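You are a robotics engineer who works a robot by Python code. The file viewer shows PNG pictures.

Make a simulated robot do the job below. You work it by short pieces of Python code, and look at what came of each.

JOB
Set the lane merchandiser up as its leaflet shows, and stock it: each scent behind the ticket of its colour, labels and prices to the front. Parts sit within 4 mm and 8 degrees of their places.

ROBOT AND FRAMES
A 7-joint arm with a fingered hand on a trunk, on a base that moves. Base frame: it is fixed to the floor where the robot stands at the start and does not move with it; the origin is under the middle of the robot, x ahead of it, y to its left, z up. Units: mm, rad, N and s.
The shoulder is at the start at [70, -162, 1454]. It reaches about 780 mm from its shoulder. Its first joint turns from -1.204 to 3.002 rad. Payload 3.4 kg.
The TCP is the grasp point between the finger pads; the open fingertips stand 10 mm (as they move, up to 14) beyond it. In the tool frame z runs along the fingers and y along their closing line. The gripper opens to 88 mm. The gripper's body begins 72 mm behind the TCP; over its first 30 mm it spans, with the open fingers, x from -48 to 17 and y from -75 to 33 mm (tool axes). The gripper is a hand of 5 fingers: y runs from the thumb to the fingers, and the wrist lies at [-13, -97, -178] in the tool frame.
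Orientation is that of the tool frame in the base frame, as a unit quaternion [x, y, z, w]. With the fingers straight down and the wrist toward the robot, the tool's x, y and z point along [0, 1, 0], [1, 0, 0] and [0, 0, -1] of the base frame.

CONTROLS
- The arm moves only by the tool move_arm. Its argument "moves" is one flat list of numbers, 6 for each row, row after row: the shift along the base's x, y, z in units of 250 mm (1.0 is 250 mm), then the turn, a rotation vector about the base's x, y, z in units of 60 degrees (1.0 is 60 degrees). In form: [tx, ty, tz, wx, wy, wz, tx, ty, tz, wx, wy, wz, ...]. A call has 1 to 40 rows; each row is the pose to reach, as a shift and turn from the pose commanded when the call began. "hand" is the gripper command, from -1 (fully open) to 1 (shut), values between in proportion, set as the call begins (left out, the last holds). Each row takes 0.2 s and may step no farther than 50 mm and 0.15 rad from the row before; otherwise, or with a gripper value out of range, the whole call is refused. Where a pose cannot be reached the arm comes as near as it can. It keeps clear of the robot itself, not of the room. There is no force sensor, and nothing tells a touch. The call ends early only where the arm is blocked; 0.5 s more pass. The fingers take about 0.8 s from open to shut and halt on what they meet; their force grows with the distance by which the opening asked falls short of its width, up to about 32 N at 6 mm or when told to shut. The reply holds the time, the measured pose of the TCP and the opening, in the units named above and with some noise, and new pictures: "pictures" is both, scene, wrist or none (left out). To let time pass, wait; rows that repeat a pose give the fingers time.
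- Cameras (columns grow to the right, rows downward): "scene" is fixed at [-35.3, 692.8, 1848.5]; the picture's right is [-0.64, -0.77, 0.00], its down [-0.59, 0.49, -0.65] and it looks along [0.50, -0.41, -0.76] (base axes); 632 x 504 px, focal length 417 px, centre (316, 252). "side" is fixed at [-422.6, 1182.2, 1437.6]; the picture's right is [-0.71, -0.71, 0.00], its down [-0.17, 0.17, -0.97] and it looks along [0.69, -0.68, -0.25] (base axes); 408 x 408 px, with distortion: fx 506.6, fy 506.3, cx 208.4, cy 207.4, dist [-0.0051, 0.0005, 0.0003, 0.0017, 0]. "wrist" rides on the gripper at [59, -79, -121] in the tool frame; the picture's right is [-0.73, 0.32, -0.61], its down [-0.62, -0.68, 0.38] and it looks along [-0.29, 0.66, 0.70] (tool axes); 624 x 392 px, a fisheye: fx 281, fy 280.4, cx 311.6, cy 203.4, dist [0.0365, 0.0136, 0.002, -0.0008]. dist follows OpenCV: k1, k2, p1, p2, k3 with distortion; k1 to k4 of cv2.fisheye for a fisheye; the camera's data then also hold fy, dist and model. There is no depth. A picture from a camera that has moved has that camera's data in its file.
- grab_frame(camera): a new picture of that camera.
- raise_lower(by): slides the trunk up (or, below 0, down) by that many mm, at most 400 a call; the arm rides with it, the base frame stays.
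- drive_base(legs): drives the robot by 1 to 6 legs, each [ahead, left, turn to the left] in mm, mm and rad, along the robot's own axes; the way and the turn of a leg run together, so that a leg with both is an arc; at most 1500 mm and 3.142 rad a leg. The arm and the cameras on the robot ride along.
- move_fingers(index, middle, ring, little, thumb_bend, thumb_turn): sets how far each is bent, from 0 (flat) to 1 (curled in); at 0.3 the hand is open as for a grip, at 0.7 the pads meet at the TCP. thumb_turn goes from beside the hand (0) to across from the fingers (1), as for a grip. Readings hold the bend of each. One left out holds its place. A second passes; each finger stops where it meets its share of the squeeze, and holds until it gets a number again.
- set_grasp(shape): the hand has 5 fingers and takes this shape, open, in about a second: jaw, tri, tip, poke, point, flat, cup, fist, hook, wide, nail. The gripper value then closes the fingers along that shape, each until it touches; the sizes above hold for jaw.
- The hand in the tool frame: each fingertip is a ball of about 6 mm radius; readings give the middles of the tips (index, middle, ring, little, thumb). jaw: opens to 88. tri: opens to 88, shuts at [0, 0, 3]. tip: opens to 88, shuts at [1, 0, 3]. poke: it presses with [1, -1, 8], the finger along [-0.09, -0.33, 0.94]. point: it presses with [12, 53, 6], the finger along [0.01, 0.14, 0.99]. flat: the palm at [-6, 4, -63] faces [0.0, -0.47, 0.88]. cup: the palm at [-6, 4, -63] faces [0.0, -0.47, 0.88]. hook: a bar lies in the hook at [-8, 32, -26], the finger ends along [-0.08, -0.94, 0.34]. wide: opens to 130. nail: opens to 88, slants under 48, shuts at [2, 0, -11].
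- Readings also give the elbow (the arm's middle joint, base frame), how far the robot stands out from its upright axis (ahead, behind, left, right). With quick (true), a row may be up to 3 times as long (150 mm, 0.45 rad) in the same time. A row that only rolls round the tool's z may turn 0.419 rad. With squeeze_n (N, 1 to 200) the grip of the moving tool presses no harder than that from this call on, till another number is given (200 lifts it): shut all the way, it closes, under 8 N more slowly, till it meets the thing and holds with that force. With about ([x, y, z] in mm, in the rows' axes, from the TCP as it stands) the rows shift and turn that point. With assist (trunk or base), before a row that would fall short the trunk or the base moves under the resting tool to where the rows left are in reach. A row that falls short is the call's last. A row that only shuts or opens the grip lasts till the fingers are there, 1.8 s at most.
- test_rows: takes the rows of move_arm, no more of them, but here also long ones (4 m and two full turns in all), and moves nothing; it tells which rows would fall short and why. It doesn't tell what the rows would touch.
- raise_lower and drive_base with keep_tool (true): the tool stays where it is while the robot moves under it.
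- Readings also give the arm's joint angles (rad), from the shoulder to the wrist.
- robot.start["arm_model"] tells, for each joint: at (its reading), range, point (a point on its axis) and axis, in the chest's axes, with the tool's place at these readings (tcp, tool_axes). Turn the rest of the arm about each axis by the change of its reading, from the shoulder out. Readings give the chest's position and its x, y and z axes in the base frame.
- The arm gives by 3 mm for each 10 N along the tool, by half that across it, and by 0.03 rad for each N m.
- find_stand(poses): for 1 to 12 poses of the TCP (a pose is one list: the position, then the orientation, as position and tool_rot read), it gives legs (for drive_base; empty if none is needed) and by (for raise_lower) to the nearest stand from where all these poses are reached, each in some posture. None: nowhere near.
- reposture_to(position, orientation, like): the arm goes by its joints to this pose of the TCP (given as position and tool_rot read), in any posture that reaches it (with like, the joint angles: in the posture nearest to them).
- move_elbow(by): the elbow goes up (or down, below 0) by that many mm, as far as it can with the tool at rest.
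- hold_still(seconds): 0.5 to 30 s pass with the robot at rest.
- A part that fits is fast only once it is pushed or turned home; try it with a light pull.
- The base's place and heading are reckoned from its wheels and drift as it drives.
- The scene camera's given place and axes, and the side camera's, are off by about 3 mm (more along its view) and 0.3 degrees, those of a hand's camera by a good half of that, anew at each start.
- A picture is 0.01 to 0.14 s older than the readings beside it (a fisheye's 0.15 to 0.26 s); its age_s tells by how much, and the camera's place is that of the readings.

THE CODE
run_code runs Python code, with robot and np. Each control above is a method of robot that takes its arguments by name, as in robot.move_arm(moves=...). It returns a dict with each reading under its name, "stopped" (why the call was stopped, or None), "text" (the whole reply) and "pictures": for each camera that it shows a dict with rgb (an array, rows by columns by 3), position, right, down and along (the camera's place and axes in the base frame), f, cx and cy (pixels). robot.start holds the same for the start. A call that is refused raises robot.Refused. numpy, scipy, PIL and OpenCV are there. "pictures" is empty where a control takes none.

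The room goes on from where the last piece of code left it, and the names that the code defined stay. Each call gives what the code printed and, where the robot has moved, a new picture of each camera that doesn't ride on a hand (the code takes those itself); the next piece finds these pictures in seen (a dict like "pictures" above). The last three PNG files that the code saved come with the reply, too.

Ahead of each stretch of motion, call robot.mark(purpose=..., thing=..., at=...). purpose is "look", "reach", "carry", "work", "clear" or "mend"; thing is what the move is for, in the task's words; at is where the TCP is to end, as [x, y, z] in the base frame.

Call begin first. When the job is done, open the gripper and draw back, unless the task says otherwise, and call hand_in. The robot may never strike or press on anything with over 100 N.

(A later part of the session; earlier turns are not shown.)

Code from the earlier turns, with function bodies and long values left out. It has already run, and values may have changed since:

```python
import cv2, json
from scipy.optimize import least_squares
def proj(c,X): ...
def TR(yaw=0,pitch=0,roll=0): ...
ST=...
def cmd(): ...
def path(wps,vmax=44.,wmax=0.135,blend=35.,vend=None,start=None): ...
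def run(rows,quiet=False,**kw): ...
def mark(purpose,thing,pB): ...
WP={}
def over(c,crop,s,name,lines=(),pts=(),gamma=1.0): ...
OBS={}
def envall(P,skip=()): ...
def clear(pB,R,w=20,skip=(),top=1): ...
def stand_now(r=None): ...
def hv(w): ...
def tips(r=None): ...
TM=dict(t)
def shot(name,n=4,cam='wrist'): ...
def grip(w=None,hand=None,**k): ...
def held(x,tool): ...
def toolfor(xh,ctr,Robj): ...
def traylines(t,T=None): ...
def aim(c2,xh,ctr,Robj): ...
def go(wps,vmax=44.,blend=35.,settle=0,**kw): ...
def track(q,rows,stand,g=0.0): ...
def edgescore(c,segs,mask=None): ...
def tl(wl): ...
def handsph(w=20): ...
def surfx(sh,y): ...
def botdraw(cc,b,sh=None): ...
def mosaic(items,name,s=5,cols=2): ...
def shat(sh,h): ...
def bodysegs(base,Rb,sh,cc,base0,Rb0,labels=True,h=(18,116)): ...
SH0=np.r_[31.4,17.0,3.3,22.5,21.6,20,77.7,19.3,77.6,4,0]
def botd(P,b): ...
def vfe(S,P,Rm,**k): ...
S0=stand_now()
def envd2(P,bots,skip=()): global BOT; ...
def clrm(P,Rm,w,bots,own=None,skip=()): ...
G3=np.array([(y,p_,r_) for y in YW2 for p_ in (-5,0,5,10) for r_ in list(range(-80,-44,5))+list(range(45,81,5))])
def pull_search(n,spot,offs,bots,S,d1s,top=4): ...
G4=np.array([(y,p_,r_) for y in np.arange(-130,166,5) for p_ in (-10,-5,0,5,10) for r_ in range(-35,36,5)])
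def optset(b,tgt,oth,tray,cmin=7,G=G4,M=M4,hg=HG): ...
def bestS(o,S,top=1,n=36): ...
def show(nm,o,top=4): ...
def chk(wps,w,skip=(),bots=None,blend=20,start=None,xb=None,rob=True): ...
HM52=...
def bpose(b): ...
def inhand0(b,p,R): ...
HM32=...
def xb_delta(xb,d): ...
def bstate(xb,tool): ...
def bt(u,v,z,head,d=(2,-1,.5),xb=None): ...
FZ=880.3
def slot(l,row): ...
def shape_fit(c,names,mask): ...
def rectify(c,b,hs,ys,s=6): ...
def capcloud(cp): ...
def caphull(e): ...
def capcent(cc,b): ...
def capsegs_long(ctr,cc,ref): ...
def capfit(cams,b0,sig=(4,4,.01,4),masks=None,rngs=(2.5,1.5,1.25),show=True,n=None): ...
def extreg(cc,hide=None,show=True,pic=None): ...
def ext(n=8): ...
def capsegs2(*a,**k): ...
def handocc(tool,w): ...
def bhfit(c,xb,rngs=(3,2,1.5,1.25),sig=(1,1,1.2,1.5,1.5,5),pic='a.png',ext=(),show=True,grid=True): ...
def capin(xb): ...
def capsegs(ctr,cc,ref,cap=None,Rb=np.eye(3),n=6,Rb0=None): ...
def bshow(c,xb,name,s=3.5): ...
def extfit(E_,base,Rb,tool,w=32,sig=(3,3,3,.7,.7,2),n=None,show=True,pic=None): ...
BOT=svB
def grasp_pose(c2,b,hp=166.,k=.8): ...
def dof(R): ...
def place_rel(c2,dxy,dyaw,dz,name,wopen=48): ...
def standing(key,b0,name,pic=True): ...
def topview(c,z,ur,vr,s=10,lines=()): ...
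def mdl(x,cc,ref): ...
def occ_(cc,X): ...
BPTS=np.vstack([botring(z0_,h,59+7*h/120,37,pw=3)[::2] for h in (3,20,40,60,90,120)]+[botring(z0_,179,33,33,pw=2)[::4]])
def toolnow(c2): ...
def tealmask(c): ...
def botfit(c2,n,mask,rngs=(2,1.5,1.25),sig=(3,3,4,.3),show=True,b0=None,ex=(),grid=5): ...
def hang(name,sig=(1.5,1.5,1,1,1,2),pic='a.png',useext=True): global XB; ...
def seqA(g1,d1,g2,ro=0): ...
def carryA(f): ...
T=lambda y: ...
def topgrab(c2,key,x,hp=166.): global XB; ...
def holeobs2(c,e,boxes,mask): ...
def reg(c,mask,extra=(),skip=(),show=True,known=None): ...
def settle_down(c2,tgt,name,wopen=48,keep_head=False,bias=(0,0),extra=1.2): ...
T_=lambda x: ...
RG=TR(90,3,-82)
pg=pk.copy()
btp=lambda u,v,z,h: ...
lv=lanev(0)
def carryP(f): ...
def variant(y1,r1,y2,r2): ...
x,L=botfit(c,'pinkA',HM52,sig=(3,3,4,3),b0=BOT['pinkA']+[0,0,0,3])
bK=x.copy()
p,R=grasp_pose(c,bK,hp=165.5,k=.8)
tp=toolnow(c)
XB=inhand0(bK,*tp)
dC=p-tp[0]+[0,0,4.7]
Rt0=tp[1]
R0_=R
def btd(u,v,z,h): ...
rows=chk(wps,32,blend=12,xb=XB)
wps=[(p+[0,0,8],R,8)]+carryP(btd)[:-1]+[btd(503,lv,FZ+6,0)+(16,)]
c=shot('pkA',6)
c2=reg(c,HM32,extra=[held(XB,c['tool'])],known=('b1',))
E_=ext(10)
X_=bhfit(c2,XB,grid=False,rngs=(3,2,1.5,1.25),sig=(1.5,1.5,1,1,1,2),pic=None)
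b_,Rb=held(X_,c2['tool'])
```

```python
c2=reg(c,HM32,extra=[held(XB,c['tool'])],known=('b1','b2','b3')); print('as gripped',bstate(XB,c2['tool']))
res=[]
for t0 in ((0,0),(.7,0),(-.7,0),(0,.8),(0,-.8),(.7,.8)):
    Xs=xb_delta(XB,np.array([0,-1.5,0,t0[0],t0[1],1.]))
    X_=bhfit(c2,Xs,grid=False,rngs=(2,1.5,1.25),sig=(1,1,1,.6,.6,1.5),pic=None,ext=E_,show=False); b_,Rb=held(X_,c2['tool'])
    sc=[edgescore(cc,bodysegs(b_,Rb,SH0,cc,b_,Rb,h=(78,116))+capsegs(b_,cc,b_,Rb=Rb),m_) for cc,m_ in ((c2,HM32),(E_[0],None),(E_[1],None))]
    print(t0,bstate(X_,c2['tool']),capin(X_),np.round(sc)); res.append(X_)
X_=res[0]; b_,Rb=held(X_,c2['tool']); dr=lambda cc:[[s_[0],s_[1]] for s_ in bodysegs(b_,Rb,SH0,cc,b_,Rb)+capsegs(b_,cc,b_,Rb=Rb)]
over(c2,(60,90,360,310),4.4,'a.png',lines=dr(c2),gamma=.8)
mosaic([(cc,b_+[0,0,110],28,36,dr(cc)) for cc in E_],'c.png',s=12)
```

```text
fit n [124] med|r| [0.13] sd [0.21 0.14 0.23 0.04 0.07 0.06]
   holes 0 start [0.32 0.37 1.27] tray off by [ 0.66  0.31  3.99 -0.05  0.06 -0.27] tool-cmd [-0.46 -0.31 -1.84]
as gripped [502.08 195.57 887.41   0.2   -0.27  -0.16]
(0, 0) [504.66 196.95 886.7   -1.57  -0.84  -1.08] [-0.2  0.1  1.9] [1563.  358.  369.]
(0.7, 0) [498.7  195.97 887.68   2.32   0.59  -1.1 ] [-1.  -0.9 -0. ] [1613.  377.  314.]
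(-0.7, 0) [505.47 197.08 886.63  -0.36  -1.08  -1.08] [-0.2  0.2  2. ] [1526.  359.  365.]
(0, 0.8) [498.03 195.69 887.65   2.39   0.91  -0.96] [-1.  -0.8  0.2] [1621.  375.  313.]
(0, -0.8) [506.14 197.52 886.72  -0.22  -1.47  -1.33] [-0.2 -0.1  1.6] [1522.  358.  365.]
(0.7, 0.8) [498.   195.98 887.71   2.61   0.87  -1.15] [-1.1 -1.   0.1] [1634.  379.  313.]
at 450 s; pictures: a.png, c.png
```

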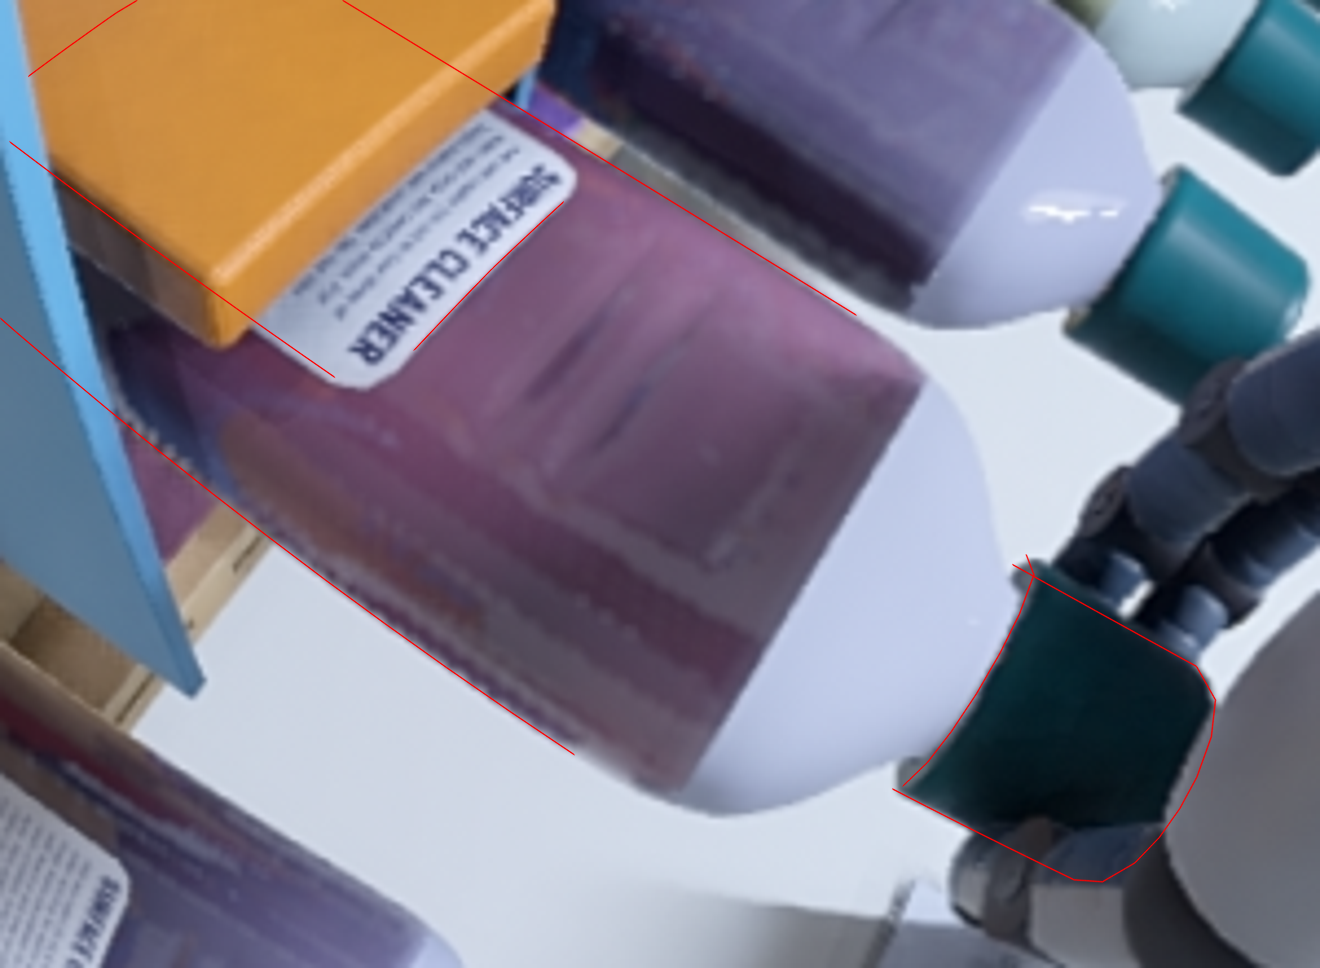

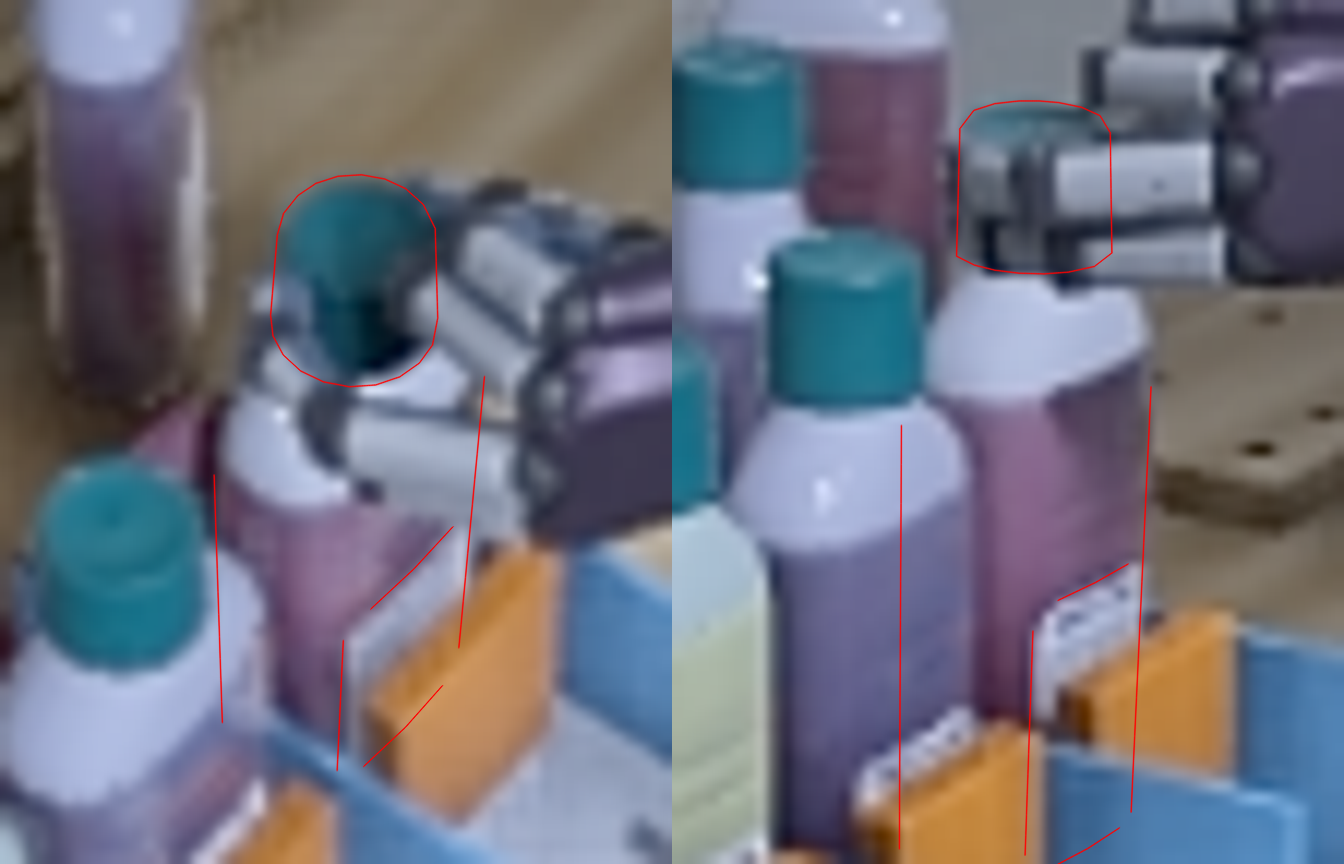

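```python
def labelpts(sg,h0,h1,y0=-23,y1=23,step=.7):
    P=[]
    for h in np.arange(h0,h1,step):
        s_=shat(SH0,h)
        for y in np.arange(y0,y1,step): P.append((sg*surfx(s_,y),y,h))
    return np.array(P)
def samp(cc,X,blur=.6):
    g=cc.get('gb')
    if g is None: g=cc['gb']=cv2.GaussianBlur(np.log(cc['rgb'].astype(np.float32).mean(2)+8),(0,0),blur)
    uv=proj(cc,X).astype(np.float32); from scipy.ndimage import map_coordinates
    return map_coordinates(g,[uv[:,1],uv[:,0]],order=1)
def labelfit(cref,pref,c2,xb,P,sig=(.8,.8,.8,2,2,4),starts=((0,0),(.8,0),(-.8,0),(0,1),(0,-1)),wcap=True):
    T=samp(cref,pref[0]+P@pref[1].T); Bm=np.c_[np.ones(len(P)),P[:,1]/20,(P[:,2]-P[:,2].mean())/20,(P[:,1]/20)**2]
    def nz(v): v=v-Bm@np.linalg.lstsq(Bm,v,rcond=None)[0]; return v/v.std()
    T=nz(T); out=[]
    def f(d):
        b_,Rb=held(xb_delta(xb,d),c2['tool']); return np.r_[(nz(samp(c2,b_+P@Rb.T))-T)*.35,d/np.array(sig)]
    for s0 in starts:
        s=least_squares(f,np.array([0,0,0,s0[0],s0[1],0.]),x_scale=[.5,.5,.5,.3,.3,1],diff_step=None,jac='3-point' ,max_nfev=40) if False else least_squares(f,np.array([0,0,0,s0[0],s0[1],0.])+1e-3,jac=lambda d:np.array([(f(d+e)-f(d-e))/.2 for e in np.eye(6)*.1]).T,max_nfev=30)
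        out.append((s.cost,1-(s.fun[:-6]**2).mean()/.35**2/2,s.x))
    out.sort(key=lambda o:o[0]); return xb_delta(xb,out[0][2]),out
P=labelpts(-1,68,83); Xs=xb_delta(XB,np.array([0,-1.2,0,0,0,0.]))
X_,o=labelfit(WP['hkA'],bpose(bK),c2,Xs,P)
for cst,ncc,d in o: print(round(cst,1),round(ncc,3),d.round(2),bstate(xb_delta(Xs,d),c2['tool']),capin(xb_delta(Xs,d)))
```

```text
5.2 0.973 [-0.02 -0.25 -0.53  0.85 -0.96 -0.3 ] [504.86 196.57 886.94  -0.11  -1.23  -1.01] [-0.3 -0.1  0.9]
5.2 0.973 [-0.02 -0.25 -0.53  0.85 -0.96 -0.3 ] [504.86 196.57 886.94  -0.11  -1.23  -1.01] [-0.3 -0.1  0.9]
5.2 0.973 [-0.02 -0.26 -0.53  0.85 -0.97 -0.29] [504.87 196.59 886.94  -0.1   -1.24  -1.02] [-0.3 -0.1  0.9]
5.2 0.973 [-0.02 -0.26 -0.53  0.87 -0.98 -0.28] [504.9  196.61 886.93  -0.09  -1.25  -1.03] [-0.3 -0.1  0.9]
5.2 0.973 [-0.02 -0.26 -0.53  0.87 -0.98 -0.28] [504.9  196.61 886.93  -0.09  -1.25  -1.03] [-0.3 -0.1  0.9]
at 450 s; pictures: none, as the robot has not moved
```

```python
XB=X_
settle_down(c2,slot(0,'b'),'rose bottle',bias=(.4,0),wopen=50)
c=shot('qkA',6); BOT['b0']=slot(0,'b'); c2=reg(c,HM52|HM32,known=('b1','b2','b3'),show=False); E_=ext(10)
X0=inhand0(BOT['b0'],*c2['tool']); X_,o=labelfit(WP['hkA'],bpose(bK),c2,X0,labelpts(-1,73,83),sig=(3,3,.3,.02,.02,3),starts=((0,0),)); print('label',bstate(X_,c2['tool']),o[0][1])
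x,L=botfit(c2,'b0',HM52|HM32,ex=E_,grid=0,b0=np.r_[bstate(X_,c2['tool'])[[0,1,3]],FZ]); print('edges',x)
print('ext',extfit(E_,*bpose(x),c2['tool'],w=50,sig=(3,3,.3,.01,.01,3),n='b0',pic='c.png'))
over(c2,(60,90,360,310),4.4,'a.png',lines=L,gamma=.8)
```

```text
correction [-2.6  1.  -6.6] [-1.   1.2  0.1]
   left over [1.  1.6]
t 452.1 p [ 498.6  195.6 1049. ] err [-0.4 -0.7  2.2] rot err [ 0.23 -0.13 -0.13] grip 25.0 stopped None
   q [-0.52  0.62 -0.47  1.91 -1.6  -0.8   0.61] elbow [ 278. -120. 1218.] chest [  77.  139. 1454.]
   left over [ 0.4 -0. ]
   tips [[7.4, 30.6, 3.7], [-7.9, 31.1, 3.1], [-20.5, -6.4, -47.1], [-30.4, -6.6, -51.8], [-0.4, -31.9, 1.9]] bend [0.47, 0.47, 0.95, 0.96, 0.48, 1.0] w 50.6
label [499.63 195.02 880.32  -0.06  -0.    -0.  ] 0.9678464328199633
   fit n [74, 10, 7] med|r| [0.12, 0.19, 0.28] sd [0.23 0.1  0.53 0.1 ]
edges [499.31 195.19   0.67 880.49]
   fit n [12, 8] med|r| [0.1, 0.4] sd [0.4  0.55 0.29 0.01 0.01 2.16]
ext [498.8  195.56 880.48   0.54  -0.    -0.  ]
at 454 s; pictures: scene, side, c.png, a.png
```

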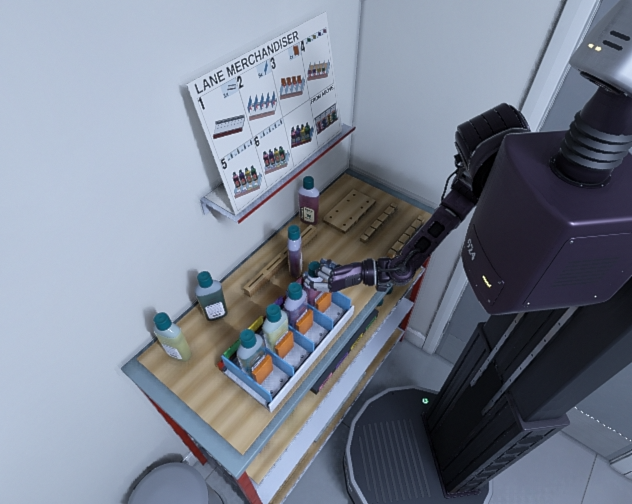

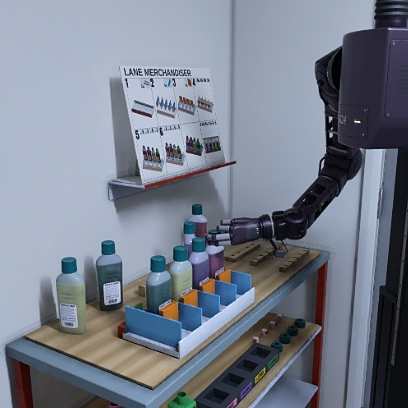

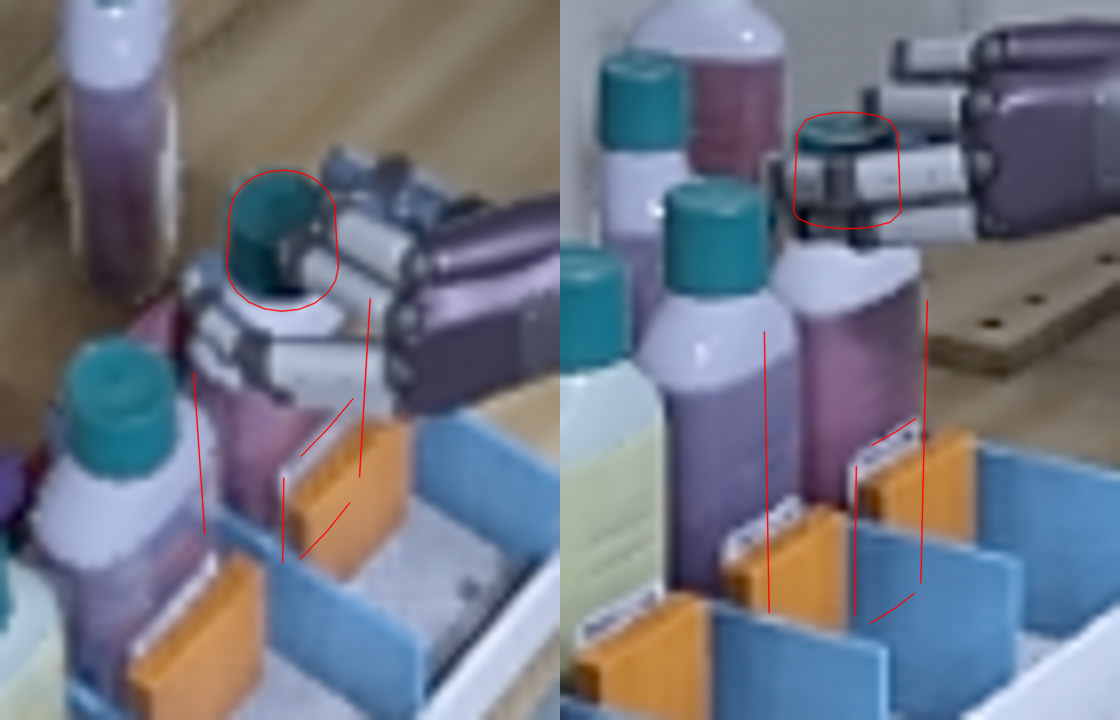

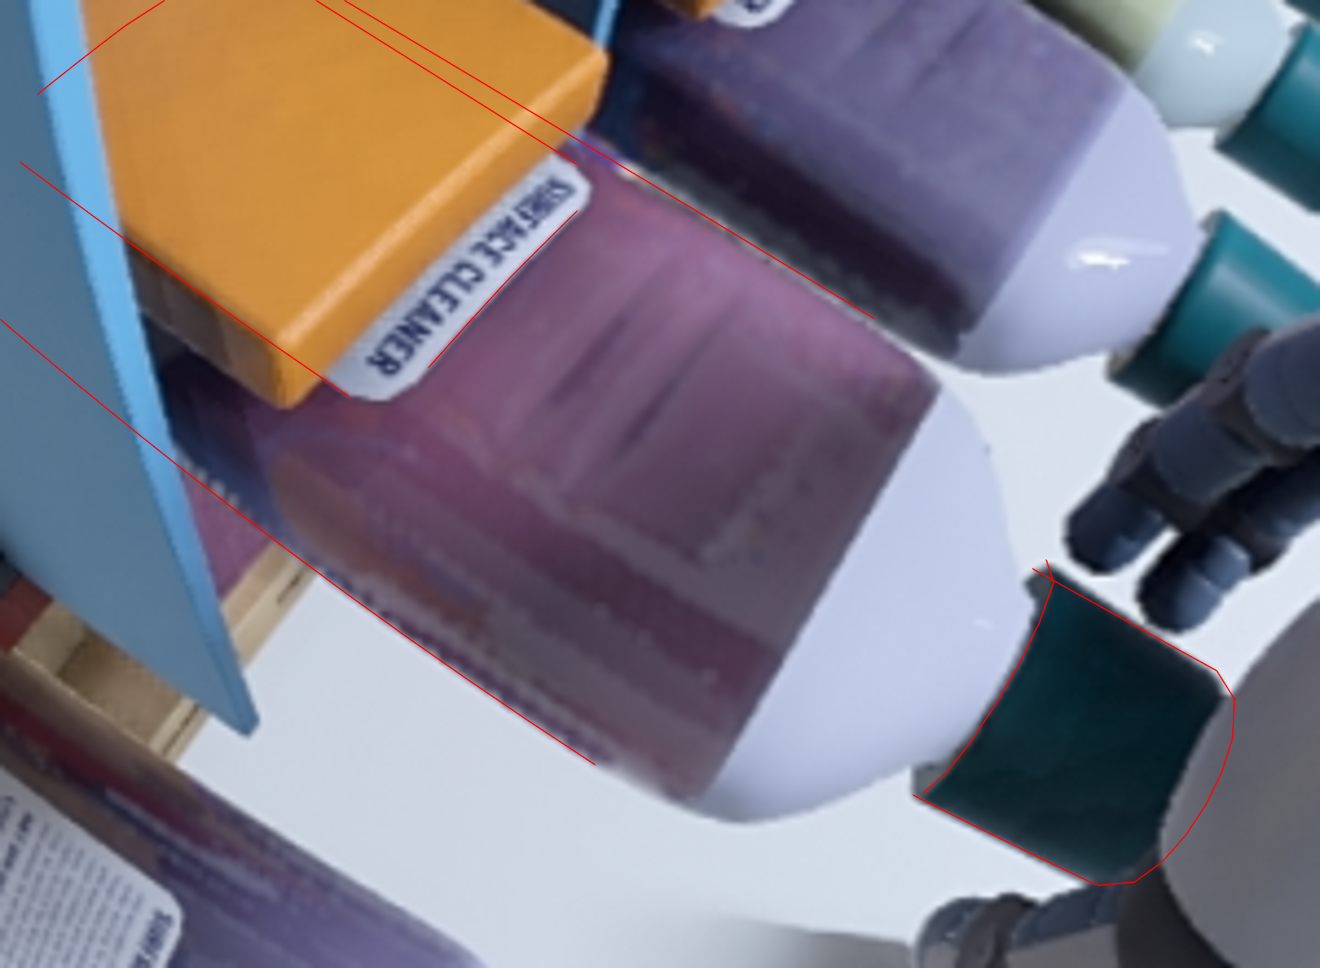

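```python
import inspect
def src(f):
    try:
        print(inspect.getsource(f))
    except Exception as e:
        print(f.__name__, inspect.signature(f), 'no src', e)
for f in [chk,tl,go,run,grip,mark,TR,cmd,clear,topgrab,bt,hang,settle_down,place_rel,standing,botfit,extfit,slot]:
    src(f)
print(BOT)
```

```text
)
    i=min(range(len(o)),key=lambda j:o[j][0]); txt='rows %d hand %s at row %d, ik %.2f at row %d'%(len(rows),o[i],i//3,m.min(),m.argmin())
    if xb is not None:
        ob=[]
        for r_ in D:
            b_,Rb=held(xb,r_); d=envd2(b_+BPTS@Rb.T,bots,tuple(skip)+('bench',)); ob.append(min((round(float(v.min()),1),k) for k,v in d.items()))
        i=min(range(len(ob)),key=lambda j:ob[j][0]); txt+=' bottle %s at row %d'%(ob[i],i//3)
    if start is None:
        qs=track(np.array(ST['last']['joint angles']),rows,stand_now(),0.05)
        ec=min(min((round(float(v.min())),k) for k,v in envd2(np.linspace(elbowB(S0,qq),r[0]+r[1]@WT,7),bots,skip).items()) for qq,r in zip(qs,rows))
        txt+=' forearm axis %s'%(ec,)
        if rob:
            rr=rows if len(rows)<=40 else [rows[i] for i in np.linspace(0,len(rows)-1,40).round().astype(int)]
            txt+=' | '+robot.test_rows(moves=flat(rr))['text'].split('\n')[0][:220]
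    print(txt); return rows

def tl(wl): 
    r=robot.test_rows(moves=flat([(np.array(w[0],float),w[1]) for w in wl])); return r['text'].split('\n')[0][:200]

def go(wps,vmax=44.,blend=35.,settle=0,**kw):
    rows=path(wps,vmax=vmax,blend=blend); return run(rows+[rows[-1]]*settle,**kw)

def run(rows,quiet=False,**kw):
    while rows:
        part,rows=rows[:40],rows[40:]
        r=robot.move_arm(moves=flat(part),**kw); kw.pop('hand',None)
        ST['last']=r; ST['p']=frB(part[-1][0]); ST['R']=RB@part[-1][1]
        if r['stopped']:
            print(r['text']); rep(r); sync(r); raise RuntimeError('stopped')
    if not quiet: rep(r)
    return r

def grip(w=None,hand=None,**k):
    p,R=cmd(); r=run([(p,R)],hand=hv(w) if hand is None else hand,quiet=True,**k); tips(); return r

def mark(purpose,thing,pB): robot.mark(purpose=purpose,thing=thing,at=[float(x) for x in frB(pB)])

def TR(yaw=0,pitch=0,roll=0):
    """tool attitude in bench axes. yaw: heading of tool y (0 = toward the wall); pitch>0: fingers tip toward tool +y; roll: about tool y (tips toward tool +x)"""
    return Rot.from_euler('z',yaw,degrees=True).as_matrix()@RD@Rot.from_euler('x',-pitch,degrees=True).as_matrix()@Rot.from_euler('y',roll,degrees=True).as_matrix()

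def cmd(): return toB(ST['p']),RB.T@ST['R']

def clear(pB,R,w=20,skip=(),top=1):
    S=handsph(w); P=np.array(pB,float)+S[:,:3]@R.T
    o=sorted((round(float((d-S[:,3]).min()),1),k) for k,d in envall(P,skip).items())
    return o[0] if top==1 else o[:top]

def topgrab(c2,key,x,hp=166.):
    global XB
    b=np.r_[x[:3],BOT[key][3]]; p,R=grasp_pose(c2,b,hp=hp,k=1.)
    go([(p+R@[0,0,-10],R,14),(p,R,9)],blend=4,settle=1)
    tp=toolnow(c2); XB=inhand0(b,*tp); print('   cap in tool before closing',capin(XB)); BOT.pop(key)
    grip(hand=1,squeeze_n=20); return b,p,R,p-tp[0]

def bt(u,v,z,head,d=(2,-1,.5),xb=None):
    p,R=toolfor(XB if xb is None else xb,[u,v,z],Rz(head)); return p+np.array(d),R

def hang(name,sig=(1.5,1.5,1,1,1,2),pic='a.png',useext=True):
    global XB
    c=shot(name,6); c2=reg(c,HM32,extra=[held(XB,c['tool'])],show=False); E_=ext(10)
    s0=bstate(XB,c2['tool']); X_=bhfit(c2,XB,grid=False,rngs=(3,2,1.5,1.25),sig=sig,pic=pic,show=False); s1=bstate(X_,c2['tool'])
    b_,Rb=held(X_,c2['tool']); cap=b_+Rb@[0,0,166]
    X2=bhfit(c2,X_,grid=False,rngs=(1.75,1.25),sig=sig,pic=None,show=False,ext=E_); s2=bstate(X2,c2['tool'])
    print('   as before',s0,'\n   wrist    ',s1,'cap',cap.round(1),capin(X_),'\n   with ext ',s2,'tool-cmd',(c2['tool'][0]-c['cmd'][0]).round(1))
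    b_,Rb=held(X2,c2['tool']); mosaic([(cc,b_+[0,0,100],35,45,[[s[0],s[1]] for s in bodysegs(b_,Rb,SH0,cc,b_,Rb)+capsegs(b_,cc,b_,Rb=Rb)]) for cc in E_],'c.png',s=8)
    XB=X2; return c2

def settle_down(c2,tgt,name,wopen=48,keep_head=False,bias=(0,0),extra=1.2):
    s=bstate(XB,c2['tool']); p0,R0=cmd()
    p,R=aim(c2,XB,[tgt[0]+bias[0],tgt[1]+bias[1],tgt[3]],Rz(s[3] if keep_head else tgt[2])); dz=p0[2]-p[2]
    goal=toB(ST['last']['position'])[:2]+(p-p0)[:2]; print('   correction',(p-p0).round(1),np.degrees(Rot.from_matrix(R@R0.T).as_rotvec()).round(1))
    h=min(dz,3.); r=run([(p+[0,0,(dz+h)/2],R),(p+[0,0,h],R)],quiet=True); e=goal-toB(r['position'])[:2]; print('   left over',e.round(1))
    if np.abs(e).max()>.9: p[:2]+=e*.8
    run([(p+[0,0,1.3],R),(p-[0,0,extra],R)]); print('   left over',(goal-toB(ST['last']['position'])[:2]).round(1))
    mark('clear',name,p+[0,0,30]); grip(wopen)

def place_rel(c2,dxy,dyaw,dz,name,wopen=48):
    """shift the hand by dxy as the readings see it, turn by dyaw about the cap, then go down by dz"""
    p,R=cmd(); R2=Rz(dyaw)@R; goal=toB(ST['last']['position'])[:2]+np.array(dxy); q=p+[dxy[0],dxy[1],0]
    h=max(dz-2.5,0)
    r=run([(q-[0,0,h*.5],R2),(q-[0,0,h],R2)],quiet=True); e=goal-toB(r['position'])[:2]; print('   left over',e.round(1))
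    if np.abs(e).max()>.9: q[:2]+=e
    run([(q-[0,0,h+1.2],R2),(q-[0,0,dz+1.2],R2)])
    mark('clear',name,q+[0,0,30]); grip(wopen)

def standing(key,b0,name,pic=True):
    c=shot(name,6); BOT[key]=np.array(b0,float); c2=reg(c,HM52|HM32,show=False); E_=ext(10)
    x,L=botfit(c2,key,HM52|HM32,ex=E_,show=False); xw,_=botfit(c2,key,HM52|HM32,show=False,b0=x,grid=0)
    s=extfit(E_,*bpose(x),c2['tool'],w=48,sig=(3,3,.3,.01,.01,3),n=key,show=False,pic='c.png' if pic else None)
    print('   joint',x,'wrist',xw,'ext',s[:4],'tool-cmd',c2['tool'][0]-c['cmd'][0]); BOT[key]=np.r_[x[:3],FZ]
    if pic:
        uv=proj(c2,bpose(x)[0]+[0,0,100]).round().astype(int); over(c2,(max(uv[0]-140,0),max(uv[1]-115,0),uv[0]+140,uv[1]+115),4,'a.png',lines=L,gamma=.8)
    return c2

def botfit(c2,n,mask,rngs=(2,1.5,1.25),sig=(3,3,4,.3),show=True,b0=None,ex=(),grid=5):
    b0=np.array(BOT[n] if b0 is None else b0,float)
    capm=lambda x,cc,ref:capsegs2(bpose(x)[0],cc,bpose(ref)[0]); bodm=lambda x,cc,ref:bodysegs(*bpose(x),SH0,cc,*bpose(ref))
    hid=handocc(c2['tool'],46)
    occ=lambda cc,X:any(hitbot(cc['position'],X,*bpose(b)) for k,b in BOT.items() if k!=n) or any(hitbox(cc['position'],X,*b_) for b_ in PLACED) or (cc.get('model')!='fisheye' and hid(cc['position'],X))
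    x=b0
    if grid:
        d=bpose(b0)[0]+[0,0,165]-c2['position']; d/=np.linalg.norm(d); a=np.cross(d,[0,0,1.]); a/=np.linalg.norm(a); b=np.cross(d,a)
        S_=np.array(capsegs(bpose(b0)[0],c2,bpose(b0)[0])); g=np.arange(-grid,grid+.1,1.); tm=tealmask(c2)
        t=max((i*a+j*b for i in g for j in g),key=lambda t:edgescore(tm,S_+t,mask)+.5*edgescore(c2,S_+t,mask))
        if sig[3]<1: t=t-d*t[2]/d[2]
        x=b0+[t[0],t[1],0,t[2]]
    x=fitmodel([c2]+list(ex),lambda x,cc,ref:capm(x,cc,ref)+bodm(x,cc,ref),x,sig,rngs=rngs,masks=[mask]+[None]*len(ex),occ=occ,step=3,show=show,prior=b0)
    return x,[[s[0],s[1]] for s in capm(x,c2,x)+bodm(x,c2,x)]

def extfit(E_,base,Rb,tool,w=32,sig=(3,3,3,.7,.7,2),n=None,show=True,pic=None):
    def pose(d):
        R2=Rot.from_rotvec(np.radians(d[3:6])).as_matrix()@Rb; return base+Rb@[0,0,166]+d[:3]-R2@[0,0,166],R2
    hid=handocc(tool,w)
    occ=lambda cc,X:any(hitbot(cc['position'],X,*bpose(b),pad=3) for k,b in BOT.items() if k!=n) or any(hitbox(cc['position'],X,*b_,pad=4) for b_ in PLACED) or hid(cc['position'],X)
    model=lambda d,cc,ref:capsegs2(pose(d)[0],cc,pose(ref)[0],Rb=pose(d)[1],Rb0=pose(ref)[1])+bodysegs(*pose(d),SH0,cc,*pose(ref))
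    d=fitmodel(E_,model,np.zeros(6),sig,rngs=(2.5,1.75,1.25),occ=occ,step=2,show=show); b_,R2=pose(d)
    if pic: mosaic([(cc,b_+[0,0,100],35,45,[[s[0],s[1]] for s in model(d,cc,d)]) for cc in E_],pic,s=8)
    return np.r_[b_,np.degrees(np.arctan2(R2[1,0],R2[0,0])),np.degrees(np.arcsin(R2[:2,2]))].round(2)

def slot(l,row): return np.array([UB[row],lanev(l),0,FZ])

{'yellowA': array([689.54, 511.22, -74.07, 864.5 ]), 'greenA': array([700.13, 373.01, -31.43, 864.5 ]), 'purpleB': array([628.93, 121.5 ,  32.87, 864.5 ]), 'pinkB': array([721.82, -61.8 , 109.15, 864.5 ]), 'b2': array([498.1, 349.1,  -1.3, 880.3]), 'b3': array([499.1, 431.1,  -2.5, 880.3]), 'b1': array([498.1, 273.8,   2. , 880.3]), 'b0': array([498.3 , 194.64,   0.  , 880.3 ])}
at 454 s; pictures: none, as the robot has not moved
```

```python
BOT['b0']=np.array([499.3,195.2,0.4,880.3])
import linecache
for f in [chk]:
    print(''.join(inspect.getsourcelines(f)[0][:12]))
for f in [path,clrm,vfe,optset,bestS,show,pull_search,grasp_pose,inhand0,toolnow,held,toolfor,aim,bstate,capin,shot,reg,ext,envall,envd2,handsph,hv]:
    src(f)
r=robot.grab_frame(camera='scene')
from PIL import Image
Image.fromarray(r['pictures']['scene']['rgb']).resize((1264,1008),Image.LANCZOS).save('a.png')
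```

```text
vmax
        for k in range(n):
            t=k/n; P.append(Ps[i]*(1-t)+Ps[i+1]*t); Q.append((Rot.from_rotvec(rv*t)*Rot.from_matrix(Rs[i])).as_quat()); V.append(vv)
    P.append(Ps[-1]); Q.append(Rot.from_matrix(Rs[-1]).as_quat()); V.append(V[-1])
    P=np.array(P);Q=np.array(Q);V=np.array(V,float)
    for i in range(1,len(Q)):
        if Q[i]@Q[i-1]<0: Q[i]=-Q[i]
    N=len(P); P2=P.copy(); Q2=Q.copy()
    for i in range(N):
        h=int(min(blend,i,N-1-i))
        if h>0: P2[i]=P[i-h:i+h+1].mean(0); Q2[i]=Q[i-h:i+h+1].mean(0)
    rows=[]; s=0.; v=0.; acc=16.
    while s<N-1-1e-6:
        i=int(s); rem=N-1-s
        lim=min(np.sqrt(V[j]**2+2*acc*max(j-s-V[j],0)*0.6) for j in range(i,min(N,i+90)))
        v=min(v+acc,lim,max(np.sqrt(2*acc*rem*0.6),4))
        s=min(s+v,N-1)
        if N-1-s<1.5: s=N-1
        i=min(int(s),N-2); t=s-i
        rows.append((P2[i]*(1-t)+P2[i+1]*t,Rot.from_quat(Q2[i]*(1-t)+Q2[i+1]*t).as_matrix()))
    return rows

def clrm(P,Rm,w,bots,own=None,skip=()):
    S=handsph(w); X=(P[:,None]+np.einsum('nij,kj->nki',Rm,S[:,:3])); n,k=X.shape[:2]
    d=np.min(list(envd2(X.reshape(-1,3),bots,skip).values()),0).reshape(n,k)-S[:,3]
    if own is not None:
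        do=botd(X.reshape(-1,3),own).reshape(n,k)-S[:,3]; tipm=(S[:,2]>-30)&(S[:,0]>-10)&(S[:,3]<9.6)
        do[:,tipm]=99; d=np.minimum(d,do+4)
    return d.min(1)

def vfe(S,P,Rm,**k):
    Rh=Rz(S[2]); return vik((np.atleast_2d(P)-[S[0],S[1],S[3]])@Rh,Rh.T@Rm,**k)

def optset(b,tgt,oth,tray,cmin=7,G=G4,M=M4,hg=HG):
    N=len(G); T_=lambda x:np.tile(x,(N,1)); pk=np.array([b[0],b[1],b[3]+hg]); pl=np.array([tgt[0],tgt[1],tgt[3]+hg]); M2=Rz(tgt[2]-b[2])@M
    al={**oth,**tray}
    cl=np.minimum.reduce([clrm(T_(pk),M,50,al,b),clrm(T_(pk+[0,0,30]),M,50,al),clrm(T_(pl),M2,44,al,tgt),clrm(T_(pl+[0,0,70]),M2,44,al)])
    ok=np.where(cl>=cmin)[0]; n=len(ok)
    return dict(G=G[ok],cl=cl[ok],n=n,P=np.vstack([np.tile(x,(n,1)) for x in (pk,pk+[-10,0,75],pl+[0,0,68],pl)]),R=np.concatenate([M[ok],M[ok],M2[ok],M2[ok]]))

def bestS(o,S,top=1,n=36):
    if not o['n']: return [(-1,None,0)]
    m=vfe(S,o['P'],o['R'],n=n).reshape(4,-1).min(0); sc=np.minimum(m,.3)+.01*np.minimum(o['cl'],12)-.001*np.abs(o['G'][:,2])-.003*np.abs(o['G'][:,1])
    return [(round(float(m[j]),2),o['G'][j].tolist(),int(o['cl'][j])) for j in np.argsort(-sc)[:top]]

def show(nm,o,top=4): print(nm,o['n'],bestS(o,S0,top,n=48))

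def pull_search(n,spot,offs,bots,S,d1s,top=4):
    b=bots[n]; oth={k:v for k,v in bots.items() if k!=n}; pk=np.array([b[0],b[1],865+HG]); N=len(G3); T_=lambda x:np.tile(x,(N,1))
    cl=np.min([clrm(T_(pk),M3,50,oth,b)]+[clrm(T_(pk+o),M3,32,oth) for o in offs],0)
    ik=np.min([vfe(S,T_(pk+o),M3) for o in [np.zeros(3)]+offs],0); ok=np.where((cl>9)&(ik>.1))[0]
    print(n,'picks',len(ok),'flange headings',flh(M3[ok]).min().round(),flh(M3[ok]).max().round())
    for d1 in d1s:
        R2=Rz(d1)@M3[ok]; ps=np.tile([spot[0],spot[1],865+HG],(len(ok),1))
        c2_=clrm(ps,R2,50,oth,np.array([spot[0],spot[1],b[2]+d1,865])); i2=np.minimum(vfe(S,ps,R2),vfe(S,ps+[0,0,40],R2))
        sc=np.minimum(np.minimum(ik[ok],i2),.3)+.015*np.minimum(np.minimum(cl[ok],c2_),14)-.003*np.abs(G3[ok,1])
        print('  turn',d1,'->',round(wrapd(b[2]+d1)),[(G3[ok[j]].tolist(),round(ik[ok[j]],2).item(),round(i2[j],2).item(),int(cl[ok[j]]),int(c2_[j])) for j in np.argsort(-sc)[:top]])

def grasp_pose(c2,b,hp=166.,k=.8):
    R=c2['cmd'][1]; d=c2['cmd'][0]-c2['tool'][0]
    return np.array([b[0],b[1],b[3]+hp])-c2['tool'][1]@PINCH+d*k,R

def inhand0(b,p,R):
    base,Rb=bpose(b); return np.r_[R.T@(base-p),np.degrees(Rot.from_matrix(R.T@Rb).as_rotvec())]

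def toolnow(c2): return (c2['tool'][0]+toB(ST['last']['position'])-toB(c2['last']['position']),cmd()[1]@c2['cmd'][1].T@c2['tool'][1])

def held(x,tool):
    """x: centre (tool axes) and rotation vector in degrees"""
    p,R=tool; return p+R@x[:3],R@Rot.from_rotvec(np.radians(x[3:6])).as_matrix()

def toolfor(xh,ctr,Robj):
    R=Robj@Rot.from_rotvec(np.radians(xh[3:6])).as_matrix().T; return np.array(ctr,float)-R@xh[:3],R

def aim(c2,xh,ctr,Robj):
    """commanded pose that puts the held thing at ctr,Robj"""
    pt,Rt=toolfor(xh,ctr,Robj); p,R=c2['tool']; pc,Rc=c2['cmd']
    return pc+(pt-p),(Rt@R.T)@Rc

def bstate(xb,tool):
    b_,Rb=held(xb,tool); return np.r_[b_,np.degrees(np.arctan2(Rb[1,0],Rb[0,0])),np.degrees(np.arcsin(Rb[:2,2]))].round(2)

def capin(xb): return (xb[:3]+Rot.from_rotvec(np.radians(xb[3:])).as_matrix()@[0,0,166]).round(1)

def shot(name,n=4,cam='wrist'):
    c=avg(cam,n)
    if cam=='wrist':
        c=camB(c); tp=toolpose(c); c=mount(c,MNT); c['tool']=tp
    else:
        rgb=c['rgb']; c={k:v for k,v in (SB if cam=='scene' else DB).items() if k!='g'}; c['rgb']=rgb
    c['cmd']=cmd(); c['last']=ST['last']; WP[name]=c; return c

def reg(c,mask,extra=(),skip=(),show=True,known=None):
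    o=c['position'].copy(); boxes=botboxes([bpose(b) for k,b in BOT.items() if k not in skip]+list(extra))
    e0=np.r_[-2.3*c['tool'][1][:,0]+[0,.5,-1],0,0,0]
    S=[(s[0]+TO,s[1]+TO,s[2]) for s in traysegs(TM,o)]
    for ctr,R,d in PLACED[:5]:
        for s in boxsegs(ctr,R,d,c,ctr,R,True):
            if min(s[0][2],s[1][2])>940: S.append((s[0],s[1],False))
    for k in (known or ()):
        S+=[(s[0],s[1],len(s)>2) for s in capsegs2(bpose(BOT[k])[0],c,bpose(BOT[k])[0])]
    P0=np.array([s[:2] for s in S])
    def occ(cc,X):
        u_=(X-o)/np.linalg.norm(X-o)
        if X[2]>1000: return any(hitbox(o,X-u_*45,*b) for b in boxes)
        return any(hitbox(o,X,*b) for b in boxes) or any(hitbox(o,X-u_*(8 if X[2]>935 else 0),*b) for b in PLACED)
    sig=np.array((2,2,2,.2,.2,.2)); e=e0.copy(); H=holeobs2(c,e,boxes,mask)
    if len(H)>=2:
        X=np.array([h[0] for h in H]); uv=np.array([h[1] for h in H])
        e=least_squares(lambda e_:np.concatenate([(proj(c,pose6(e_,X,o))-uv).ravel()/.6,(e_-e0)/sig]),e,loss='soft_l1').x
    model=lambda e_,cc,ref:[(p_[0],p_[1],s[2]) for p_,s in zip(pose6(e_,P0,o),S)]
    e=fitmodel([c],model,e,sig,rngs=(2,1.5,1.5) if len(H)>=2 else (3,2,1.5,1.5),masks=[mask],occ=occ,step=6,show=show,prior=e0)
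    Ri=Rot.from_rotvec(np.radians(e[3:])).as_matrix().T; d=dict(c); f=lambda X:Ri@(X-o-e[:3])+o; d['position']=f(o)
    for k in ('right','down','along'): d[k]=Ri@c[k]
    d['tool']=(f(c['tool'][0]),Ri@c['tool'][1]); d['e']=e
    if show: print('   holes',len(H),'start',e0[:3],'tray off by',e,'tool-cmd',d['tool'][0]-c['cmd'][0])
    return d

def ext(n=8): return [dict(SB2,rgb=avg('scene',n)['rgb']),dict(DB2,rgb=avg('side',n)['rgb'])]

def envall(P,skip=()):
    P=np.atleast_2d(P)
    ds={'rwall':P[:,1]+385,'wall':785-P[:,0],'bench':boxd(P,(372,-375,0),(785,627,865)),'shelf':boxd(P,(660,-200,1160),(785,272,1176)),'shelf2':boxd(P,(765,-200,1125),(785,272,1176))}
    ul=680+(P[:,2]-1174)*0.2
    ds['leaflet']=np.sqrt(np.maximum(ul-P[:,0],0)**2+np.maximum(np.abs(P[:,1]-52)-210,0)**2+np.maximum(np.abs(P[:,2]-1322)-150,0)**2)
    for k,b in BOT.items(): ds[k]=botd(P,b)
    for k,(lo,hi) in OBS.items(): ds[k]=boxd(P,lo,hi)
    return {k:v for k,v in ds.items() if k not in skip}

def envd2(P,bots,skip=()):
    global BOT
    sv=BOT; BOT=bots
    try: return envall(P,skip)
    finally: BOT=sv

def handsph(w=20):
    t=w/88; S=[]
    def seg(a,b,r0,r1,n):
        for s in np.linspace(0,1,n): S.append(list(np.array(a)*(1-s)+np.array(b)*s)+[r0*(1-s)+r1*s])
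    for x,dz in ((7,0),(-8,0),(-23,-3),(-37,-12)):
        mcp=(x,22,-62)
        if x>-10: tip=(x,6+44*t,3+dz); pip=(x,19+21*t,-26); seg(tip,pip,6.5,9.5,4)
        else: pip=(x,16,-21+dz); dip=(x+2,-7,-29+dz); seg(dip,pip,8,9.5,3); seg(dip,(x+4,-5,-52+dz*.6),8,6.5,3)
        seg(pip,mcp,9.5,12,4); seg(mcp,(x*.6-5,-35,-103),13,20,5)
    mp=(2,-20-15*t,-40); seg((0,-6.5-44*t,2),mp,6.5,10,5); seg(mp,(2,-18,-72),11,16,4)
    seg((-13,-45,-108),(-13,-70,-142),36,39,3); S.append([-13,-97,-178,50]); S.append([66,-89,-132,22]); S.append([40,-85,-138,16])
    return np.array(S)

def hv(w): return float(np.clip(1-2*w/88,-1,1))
at 454 s; pictures: a.png
```

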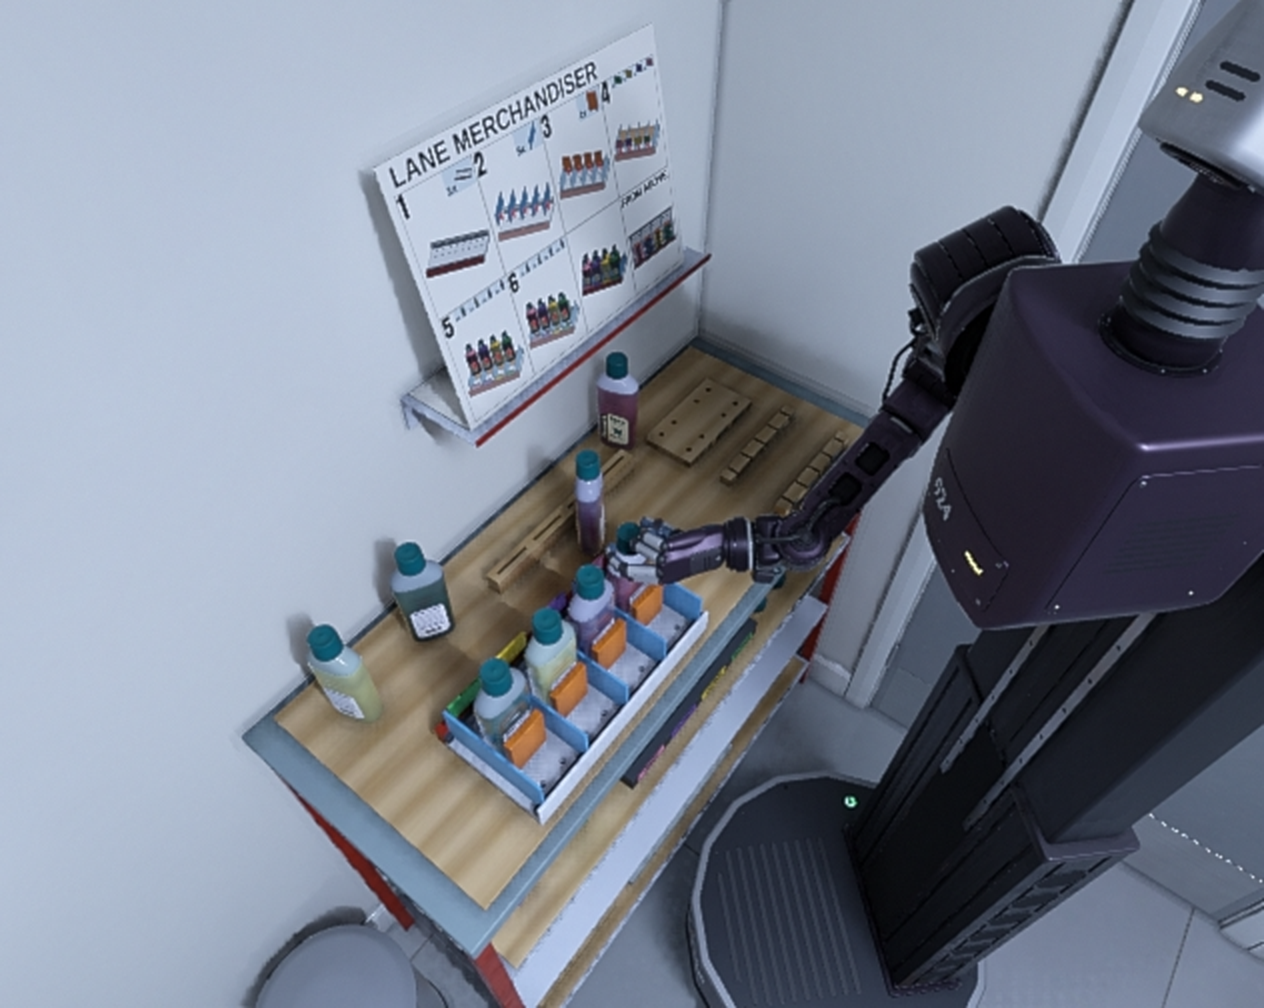

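```python
print(OBS); print(cmd()[0], ST['last']['joint angles'], S0, stand_now())
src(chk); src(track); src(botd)
print(len(G3),G3.min(0),G3.max(0),len(G4),G4.min(0),G4.max(0))
pull_search('pinkB',(560,-10),[np.array([0,0,30.]),np.array([-80,10,35.])],BOT,S0,[-40,-55,-70,-80,-95,-109])
```

```text
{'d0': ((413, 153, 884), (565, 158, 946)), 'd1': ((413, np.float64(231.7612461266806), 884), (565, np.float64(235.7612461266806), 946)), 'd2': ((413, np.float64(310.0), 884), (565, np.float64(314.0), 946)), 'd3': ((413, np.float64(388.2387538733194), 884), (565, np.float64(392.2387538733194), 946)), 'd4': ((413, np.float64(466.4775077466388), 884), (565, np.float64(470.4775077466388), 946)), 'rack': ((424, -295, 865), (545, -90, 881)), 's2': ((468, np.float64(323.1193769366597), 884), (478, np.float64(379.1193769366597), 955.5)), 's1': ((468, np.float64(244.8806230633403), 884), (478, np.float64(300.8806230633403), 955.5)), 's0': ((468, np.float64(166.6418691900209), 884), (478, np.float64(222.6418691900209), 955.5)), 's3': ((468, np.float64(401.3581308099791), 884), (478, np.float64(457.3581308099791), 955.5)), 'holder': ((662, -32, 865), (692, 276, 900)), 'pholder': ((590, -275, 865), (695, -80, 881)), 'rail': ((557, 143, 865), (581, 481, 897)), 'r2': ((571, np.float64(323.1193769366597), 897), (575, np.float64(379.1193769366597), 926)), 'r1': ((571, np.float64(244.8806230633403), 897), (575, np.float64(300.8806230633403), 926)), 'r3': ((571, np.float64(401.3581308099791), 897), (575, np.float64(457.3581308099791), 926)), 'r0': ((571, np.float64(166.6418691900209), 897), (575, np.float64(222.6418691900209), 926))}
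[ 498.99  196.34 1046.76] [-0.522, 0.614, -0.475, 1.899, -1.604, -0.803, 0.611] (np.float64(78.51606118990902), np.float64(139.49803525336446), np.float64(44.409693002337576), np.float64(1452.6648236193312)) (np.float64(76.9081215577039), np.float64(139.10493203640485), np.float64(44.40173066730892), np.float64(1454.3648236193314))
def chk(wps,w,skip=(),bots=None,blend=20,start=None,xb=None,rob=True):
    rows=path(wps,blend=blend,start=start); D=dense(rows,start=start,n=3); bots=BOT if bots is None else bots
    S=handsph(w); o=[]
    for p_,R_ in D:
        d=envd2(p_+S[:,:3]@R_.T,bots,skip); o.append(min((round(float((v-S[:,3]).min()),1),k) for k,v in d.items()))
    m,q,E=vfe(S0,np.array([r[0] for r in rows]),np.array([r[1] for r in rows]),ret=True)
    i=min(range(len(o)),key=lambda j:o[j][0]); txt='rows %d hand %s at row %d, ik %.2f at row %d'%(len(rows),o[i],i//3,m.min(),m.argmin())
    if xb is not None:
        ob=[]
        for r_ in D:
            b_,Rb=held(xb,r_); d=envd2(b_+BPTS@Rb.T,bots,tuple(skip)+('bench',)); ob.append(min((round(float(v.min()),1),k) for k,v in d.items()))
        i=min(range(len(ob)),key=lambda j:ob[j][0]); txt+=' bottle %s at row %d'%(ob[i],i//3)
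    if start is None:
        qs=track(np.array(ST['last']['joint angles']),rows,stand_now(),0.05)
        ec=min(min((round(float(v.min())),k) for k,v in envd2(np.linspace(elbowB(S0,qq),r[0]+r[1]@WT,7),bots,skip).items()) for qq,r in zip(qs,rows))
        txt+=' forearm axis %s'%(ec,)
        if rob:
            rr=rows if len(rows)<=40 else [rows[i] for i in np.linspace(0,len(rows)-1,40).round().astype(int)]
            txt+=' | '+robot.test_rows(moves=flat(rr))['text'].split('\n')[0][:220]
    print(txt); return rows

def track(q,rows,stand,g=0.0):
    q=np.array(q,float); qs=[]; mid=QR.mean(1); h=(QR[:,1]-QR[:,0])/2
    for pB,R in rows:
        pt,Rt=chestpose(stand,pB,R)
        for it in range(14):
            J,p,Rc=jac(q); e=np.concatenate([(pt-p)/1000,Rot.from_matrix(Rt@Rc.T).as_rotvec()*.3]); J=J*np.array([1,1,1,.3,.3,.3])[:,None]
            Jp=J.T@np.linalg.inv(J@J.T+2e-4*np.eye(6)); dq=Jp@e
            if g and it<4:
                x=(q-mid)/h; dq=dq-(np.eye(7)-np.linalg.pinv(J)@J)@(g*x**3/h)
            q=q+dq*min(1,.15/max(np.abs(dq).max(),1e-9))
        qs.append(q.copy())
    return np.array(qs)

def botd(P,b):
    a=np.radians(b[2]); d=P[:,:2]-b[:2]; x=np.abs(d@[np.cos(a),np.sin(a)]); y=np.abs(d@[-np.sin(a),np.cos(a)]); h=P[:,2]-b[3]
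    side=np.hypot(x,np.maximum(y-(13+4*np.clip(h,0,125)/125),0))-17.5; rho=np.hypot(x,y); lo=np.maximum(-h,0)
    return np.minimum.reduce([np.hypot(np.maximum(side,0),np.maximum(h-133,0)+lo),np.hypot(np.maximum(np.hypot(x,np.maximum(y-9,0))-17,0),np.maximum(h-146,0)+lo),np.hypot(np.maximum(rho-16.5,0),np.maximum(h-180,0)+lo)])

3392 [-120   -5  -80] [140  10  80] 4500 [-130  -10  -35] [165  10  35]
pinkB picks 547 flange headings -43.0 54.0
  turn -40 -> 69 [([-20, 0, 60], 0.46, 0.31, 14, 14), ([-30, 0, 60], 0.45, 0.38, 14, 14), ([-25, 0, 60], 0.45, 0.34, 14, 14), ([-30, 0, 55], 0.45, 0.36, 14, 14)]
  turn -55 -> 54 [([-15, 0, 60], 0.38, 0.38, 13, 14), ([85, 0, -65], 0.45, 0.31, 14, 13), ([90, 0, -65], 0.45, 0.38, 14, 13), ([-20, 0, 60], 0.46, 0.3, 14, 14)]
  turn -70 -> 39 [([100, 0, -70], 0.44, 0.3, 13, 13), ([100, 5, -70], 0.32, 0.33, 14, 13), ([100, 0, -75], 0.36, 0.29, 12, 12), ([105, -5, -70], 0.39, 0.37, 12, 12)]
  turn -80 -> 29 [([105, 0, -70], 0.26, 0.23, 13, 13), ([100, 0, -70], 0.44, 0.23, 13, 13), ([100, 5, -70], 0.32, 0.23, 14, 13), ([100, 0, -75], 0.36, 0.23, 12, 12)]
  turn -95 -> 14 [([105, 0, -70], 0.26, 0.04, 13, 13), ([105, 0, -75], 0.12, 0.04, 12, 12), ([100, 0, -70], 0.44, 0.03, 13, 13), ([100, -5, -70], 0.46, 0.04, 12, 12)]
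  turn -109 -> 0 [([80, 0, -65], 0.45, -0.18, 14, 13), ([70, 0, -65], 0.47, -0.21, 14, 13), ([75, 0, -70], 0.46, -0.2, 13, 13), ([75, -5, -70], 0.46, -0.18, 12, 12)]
at 454 s; pictures: none, as the robot has not moved
```

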